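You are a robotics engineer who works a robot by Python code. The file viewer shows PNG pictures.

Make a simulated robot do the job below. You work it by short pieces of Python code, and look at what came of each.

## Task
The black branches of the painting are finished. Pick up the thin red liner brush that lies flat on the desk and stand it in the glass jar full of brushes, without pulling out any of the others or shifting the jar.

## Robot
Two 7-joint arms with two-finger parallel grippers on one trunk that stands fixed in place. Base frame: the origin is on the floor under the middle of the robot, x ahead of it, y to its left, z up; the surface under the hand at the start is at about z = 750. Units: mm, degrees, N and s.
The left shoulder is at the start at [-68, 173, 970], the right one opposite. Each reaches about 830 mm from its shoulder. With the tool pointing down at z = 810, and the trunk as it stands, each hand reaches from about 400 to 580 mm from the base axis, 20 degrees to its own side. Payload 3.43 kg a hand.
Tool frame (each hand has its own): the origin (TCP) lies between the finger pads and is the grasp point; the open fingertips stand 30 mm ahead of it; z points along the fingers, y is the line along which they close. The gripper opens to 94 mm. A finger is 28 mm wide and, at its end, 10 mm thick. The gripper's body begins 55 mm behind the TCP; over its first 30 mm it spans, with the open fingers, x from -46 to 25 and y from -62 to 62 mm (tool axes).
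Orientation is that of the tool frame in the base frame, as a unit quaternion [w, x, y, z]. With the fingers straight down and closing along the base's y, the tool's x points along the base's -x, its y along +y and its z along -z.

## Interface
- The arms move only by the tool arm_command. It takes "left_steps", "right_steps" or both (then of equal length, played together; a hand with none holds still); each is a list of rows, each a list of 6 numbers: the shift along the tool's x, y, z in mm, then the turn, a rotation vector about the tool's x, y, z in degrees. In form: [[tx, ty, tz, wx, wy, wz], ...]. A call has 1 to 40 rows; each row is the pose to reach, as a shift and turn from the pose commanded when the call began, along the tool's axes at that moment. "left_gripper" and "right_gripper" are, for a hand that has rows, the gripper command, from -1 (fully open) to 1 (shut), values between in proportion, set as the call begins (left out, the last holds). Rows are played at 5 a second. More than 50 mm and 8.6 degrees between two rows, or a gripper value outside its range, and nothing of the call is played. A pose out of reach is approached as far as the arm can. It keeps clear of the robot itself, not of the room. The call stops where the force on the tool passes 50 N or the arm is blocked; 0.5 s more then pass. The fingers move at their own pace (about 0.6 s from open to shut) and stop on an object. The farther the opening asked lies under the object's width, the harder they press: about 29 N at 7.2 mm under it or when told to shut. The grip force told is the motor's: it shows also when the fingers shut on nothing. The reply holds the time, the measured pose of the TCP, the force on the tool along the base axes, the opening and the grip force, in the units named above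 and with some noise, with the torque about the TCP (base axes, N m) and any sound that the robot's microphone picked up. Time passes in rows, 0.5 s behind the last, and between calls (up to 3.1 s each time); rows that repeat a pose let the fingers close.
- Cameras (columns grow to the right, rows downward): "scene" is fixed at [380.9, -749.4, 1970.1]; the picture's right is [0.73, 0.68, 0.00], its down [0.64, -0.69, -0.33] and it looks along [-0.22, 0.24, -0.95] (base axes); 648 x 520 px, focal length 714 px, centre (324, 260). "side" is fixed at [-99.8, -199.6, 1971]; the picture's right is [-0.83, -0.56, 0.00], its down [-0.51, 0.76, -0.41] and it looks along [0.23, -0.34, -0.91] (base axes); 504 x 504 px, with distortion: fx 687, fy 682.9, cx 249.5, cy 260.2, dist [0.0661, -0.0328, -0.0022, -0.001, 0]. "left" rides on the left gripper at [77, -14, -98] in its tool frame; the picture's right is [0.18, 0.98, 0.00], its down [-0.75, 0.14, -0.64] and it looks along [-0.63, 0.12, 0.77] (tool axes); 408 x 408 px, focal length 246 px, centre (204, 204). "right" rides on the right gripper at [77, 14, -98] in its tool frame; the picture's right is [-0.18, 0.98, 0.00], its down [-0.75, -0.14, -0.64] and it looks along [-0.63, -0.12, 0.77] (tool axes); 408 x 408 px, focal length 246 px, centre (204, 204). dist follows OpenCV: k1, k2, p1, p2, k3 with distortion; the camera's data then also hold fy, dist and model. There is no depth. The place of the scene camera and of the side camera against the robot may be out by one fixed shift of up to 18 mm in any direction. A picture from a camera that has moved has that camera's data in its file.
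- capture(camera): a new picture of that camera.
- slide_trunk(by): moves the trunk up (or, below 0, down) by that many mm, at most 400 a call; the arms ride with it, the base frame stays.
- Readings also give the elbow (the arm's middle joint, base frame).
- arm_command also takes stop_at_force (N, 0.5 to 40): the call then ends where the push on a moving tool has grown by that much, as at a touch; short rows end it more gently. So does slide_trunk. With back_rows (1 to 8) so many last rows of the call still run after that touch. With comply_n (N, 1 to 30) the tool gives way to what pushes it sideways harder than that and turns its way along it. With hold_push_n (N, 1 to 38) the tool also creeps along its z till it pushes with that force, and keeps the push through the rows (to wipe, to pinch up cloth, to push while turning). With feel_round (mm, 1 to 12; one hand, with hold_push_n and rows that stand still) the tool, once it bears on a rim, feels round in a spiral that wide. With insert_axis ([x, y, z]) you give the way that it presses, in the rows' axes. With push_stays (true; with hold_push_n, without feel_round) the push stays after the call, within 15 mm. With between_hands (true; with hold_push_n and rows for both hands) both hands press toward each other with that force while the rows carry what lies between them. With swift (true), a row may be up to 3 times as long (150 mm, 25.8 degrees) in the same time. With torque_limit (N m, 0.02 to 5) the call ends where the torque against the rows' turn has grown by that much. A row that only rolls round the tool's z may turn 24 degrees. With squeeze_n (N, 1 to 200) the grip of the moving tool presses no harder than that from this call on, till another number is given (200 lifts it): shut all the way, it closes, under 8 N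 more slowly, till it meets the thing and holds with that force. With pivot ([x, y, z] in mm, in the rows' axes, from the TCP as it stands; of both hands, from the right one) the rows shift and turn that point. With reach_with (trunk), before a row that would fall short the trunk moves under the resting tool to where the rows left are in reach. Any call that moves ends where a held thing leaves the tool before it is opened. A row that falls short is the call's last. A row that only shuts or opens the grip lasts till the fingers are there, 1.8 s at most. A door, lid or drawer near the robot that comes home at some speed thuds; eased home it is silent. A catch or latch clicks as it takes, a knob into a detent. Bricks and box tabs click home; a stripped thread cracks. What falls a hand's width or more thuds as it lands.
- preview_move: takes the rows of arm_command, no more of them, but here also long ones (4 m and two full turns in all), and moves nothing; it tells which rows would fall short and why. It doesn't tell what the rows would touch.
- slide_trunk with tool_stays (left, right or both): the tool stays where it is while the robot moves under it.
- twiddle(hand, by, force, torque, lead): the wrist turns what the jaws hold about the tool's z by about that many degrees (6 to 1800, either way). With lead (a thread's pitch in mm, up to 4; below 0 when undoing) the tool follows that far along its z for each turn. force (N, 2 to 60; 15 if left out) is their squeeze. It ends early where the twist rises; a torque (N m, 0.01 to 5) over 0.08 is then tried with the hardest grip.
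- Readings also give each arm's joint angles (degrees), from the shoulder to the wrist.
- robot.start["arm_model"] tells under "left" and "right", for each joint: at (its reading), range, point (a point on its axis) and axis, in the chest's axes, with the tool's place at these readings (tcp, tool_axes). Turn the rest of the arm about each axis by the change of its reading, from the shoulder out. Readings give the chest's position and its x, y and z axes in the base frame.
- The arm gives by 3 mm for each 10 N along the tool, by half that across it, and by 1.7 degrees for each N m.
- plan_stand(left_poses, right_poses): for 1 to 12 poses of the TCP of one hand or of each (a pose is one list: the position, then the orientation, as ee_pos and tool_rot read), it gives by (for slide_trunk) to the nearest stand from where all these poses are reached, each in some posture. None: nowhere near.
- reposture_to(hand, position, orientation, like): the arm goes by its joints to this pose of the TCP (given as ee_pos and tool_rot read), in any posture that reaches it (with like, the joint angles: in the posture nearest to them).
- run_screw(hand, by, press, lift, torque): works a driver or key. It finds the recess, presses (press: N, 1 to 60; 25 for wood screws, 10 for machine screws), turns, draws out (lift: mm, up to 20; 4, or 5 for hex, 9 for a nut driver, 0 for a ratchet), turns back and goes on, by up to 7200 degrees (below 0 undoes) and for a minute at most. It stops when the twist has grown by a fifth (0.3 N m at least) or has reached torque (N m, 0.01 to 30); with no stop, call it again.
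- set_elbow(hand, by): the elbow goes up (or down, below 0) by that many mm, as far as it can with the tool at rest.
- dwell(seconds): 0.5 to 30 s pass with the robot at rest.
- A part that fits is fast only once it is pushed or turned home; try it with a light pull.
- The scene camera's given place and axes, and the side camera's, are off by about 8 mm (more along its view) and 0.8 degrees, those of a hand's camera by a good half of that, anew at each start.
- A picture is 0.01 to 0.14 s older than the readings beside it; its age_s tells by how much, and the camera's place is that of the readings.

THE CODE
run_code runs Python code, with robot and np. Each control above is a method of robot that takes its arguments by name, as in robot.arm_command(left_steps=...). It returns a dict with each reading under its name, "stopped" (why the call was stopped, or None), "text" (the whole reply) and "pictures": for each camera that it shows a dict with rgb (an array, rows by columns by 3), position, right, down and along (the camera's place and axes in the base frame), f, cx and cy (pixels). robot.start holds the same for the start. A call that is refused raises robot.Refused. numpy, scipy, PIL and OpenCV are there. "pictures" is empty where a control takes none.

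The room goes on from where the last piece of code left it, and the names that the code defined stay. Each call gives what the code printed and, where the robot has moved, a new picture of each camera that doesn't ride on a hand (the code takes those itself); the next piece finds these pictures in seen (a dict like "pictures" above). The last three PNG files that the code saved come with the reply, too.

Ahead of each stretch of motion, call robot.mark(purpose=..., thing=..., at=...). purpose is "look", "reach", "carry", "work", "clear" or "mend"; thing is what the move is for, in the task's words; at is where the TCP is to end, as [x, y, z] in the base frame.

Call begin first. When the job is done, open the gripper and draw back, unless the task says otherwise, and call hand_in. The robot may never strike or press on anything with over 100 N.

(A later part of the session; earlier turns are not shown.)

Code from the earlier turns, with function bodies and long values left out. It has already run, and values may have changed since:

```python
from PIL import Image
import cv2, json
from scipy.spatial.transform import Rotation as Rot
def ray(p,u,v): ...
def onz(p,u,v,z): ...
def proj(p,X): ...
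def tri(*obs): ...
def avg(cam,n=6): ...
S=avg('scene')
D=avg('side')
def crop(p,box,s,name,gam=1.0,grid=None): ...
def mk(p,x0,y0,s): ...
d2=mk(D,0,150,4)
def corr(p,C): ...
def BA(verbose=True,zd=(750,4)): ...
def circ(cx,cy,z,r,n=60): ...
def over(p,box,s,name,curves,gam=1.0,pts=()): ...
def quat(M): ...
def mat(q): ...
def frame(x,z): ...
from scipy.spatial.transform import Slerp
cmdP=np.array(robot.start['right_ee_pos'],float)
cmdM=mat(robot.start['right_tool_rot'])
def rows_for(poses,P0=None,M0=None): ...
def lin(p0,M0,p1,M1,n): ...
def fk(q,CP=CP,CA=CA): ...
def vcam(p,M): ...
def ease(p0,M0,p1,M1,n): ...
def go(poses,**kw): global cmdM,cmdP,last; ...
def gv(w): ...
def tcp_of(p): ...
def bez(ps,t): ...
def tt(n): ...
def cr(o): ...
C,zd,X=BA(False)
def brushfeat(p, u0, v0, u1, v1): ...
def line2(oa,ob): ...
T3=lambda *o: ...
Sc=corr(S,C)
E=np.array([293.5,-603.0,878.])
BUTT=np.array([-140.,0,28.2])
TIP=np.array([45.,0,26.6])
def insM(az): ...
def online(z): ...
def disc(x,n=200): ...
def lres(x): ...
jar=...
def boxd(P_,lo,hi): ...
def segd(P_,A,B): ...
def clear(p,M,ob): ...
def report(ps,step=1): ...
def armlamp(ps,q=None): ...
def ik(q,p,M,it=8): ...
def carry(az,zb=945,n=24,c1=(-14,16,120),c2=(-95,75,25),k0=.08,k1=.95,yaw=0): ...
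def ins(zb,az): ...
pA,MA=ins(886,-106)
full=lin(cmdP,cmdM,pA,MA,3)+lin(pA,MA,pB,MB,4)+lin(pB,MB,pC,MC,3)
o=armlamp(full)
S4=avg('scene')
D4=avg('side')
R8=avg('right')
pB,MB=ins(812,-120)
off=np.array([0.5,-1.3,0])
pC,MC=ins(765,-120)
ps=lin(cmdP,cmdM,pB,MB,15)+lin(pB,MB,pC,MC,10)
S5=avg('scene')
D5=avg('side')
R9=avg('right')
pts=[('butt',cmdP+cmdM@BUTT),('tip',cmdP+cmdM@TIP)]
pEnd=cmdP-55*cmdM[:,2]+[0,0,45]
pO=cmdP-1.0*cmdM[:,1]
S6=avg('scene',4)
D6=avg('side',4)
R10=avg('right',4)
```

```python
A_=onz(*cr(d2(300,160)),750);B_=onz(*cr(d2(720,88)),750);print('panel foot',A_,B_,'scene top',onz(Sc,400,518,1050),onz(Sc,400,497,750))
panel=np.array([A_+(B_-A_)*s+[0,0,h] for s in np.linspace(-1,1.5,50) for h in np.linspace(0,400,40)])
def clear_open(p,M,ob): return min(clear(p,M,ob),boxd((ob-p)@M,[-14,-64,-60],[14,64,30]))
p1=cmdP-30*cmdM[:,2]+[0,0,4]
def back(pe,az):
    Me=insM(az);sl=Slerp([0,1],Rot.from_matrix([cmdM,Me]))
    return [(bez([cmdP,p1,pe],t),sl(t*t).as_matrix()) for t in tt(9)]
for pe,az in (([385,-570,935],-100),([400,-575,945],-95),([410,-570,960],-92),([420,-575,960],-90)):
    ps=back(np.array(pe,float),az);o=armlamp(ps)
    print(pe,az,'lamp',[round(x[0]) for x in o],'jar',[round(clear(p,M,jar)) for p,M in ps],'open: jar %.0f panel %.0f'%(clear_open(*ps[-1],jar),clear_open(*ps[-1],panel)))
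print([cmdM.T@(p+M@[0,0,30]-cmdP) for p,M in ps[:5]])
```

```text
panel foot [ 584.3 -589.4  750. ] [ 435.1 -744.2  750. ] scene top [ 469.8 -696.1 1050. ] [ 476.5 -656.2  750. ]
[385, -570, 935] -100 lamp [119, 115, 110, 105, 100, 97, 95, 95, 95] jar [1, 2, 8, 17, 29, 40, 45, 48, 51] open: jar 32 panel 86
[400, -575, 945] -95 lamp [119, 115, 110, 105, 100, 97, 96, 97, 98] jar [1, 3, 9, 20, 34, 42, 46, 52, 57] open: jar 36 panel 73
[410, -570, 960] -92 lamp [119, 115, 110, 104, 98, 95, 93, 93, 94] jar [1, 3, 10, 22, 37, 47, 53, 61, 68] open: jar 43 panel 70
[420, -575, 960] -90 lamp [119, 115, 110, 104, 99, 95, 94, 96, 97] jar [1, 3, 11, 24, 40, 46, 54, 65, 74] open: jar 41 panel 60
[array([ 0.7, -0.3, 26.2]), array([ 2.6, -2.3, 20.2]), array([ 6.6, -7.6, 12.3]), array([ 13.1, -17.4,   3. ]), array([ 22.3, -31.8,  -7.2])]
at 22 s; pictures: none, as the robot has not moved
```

```python
pe=np.array([420,-575,960.]);Me=insM(-92)
robot.mark(purpose='clear',thing='glass jar full of brushes',at=[float(x) for x in pe])
p1=cmdP-30*cmdM[:,2]-10*cmdM[:,1]+[0,0,9];M1=insM(-117)
psA=[(bez([cmdP,cmdP-18*cmdM[:,2]+[0,0,2],p1],t),Slerp([0,1],Rot.from_matrix([cmdM,M1]))(t).as_matrix()) for t in tt(4)]
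psB=ease(p1,M1,pe,Me,6)
ml=[round(x[0]) for x in armlamp(psA+psB)];print(ml);assert min(ml)>88
r=go(psA)
if not r['stopped']: go(psB,right_gripper=-1)
S7=avg('scene');S7['cam']='scene';D7=avg('side');D7['cam']='side';R11=avg('right');R11['cam']='right'
crop(R11,(0,0,408,408),3,'a.png')
def pair(p,q,box,s,name,g):
    A=crop(p,box,s,'/tmp/t.jpg',g);B=crop(q,box,s,'/tmp/t.jpg',g);Image.fromarray(np.hstack([np.array(A),np.array(B)])).save(name)
pair(S,S7,(290,340,370,430),9,'b.png',.9)
pair(D,D7,(165,150,245,290),8,'c.png',.75)
```

```text
[117, 110, 104, 100, 98, 96, 94, 94, 94, 95]
clock: 23.6
right_ee_pos: [334.3, -561.8, 914.6]
right_tool_rot: [0.604, 0.42, -0.601, 0.313]
right_wrist_force: [0.3, 0.8, 0.1]
right_wrist_torque: [-0.02, 0.01, 0.03]
right_width: 13.1
right_grip_force: 0.1
right_joint angles: [11.7, 43.9, -14.6, 73.1, -87.6, 93.6, -54.7]
right_elbow: [199.4, -300.0, 1103.0]
right joints allow a turn about the tool's z of: [220.0, -110.0]
trunk travel left (down, up): [-249.0, 87.0]
chest position: [-97.9, 0.3, 976.9]
chest axes: [[0.9865, 0.0, -0.1639], [0.0, 1.0, -0.0001], [0.1639, 0.0, 0.9865]]
cmd [ 335. -563.  915.] rot err [-0.1  0.1 -0.1]
clock: 25.2
right_ee_pos: [419.3, -575.3, 960.3]
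right_tool_rot: [0.499, 0.541, -0.52, 0.435]
right_wrist_force: [-0.3, -1.7, 0.9]
right_wrist_torque: [-0.01, -0.01, 0.02]
right_width: 93.8
right_grip_force: 0.0
right_joint angles: [8.8, 37.6, -14.4, 74.9, -100.9, 74.7, -58.5]
right_elbow: [180.6, -295.4, 1139.2]
right joints allow a turn about the tool's z of: [230.0, -110.0]
trunk travel left (down, up): [-249.0, 87.0]
chest position: [-97.9, 0.3, 976.9]
chest axes: [[0.9865, 0.0, -0.1639], [0.0, 1.0, 0.0], [0.1639, 0.0, 0.9865]]
cmd [ 420. -575.  960.] rot err [ 0.   0.1 -0.2]
at 25 s; pictures: scene, side, a.png, b.png, c.png
```

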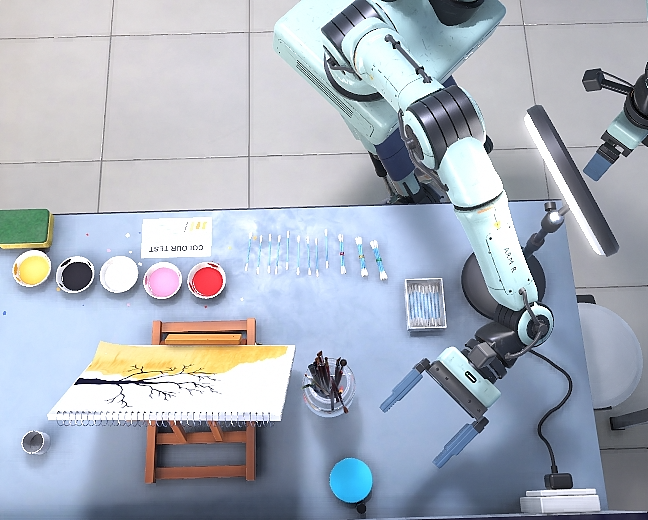

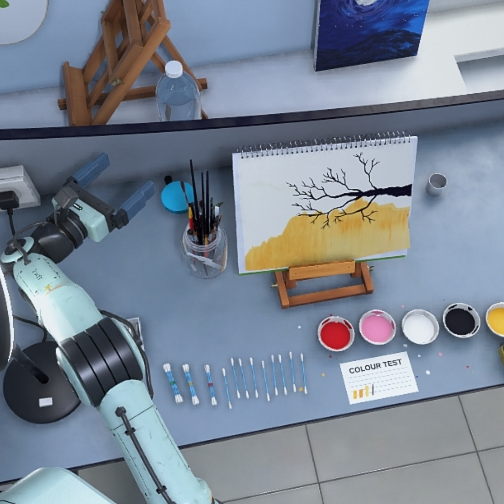

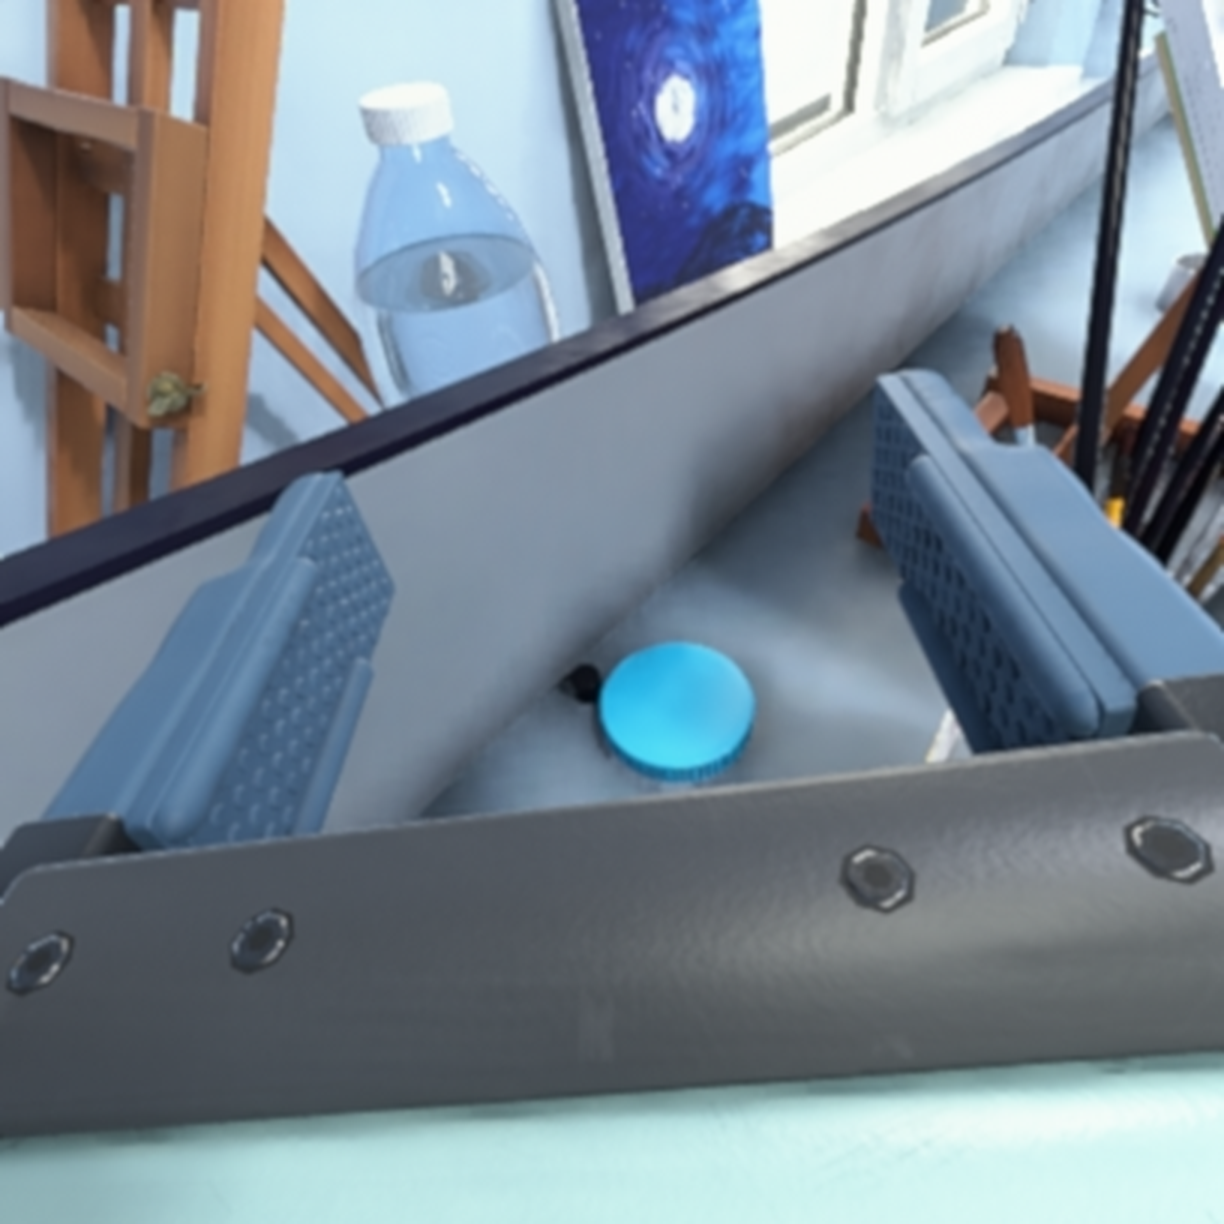

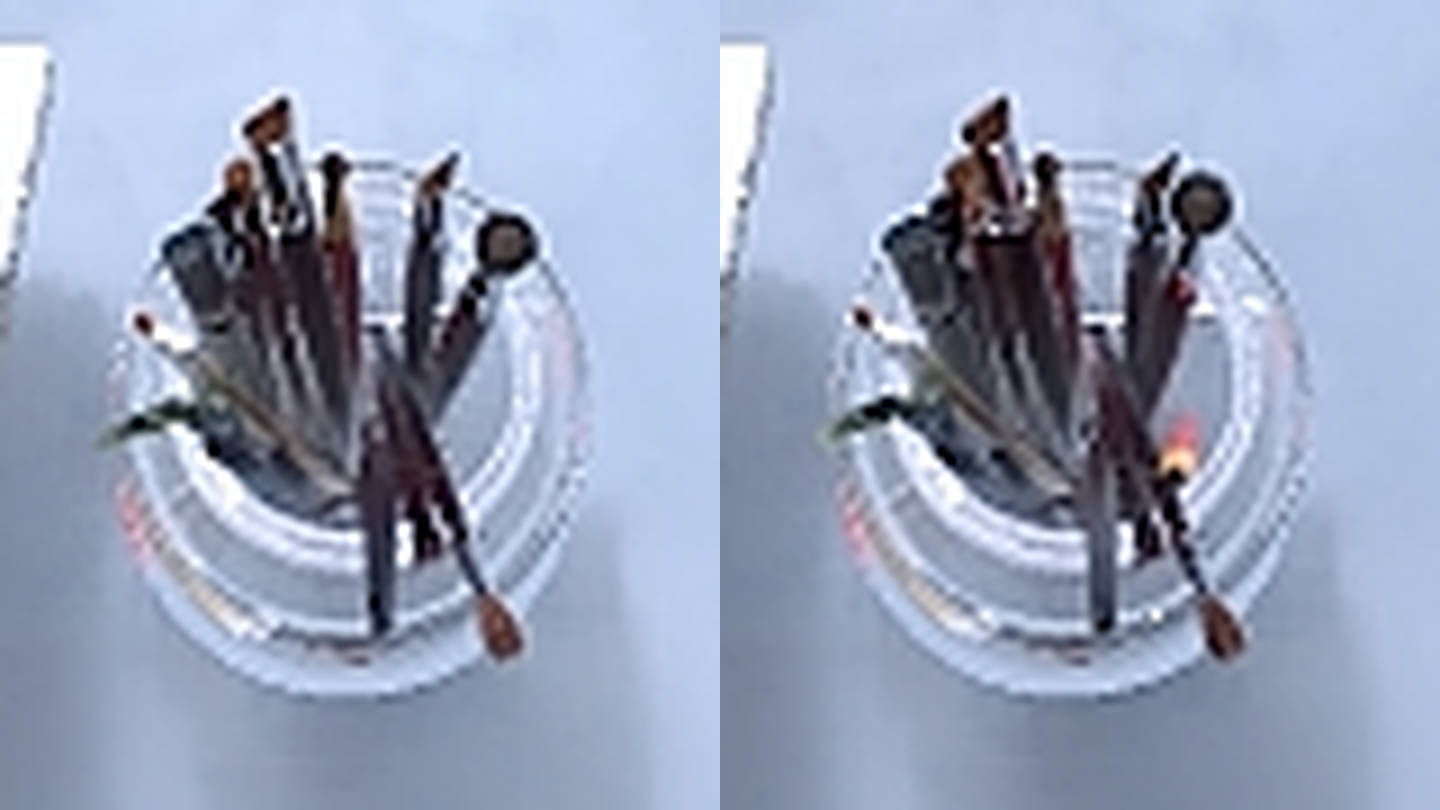

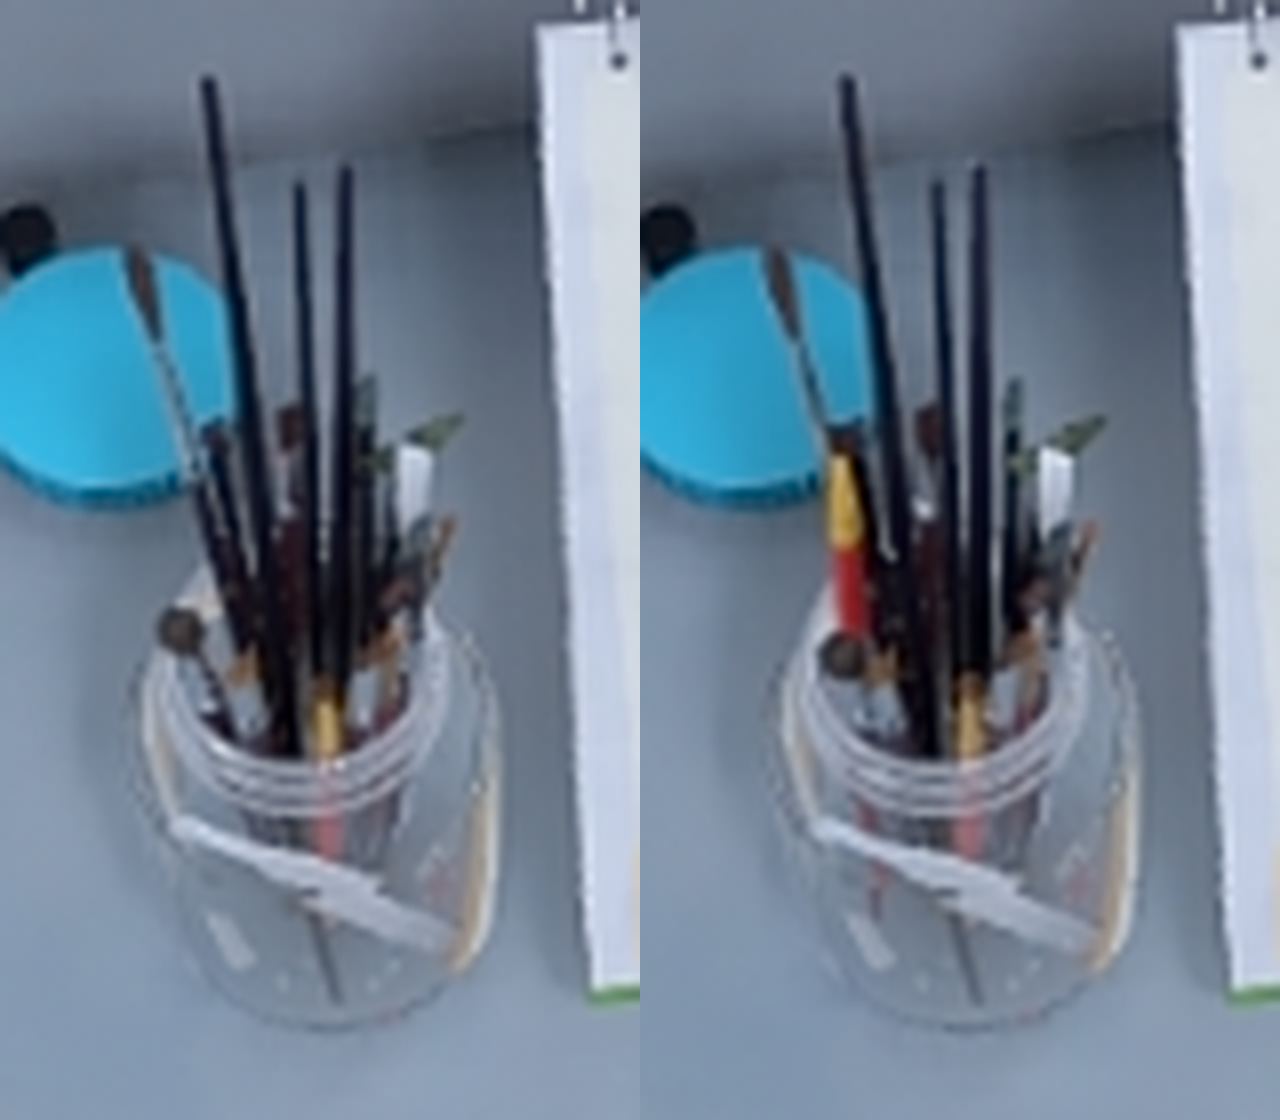

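```python
S8=avg('scene');D8=avg('side')
Image.fromarray(np.clip(np.hstack([np.abs(S8['rgb']-S['rgb']).max(2),np.abs(S8['rgb']-S7['rgb']).max(2)])*3,0,255).astype(np.uint8)).save('a.png')
Image.fromarray(np.clip(np.hstack([np.abs(D8['rgb']-D['rgb']).max(2),np.abs(D8['rgb']-D7['rgb']).max(2)])*3,0,255).astype(np.uint8)).save('b.png')
g=lambda p,b:np.ascontiguousarray(p['rgb'][b[1]:b[3],b[0]:b[2]].mean(2)).astype(np.float32)
for n,p,q,bx in (('jar side',D,D8,(180,250,232,284)),('lamp',S,S8,(560,160,625,262)),('pad',S,S8,(60,340,296,428))):
    W=np.eye(2,3,dtype=np.float32);print(n,'shift px',[round(float(x),2) for x in cv2.findTransformECC(g(p,bx),g(q,bx),W,cv2.MOTION_TRANSLATION)[1][:,2]])
```

```text
jar side shift px [-0.08, 0.03]
lamp shift px [0.04, 0.0]
pad shift px [0.01, 0.02]
at 25 s; pictures: a.png, b.png
```

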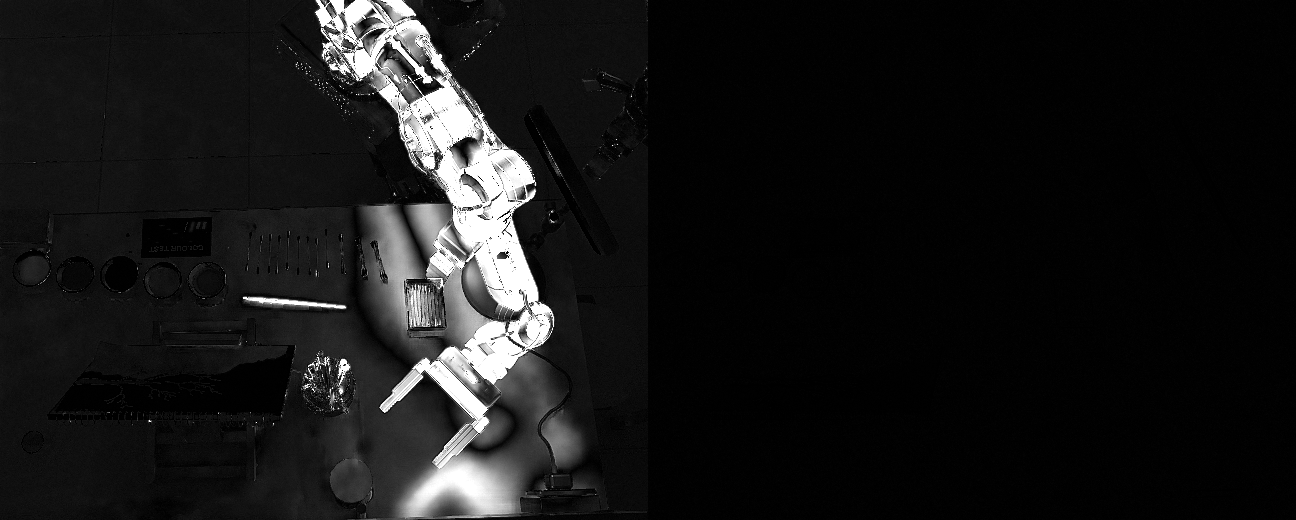

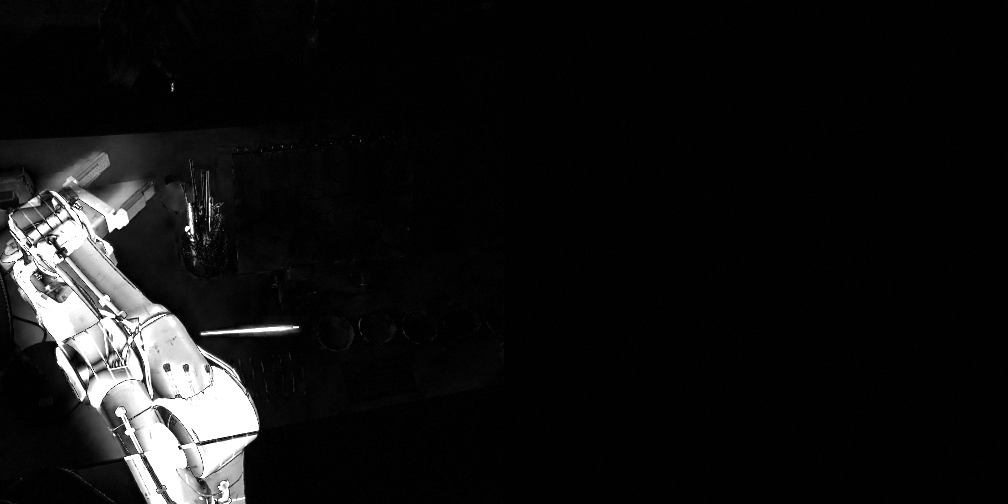

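Request:
hand_in()

```text
Handed in.
```

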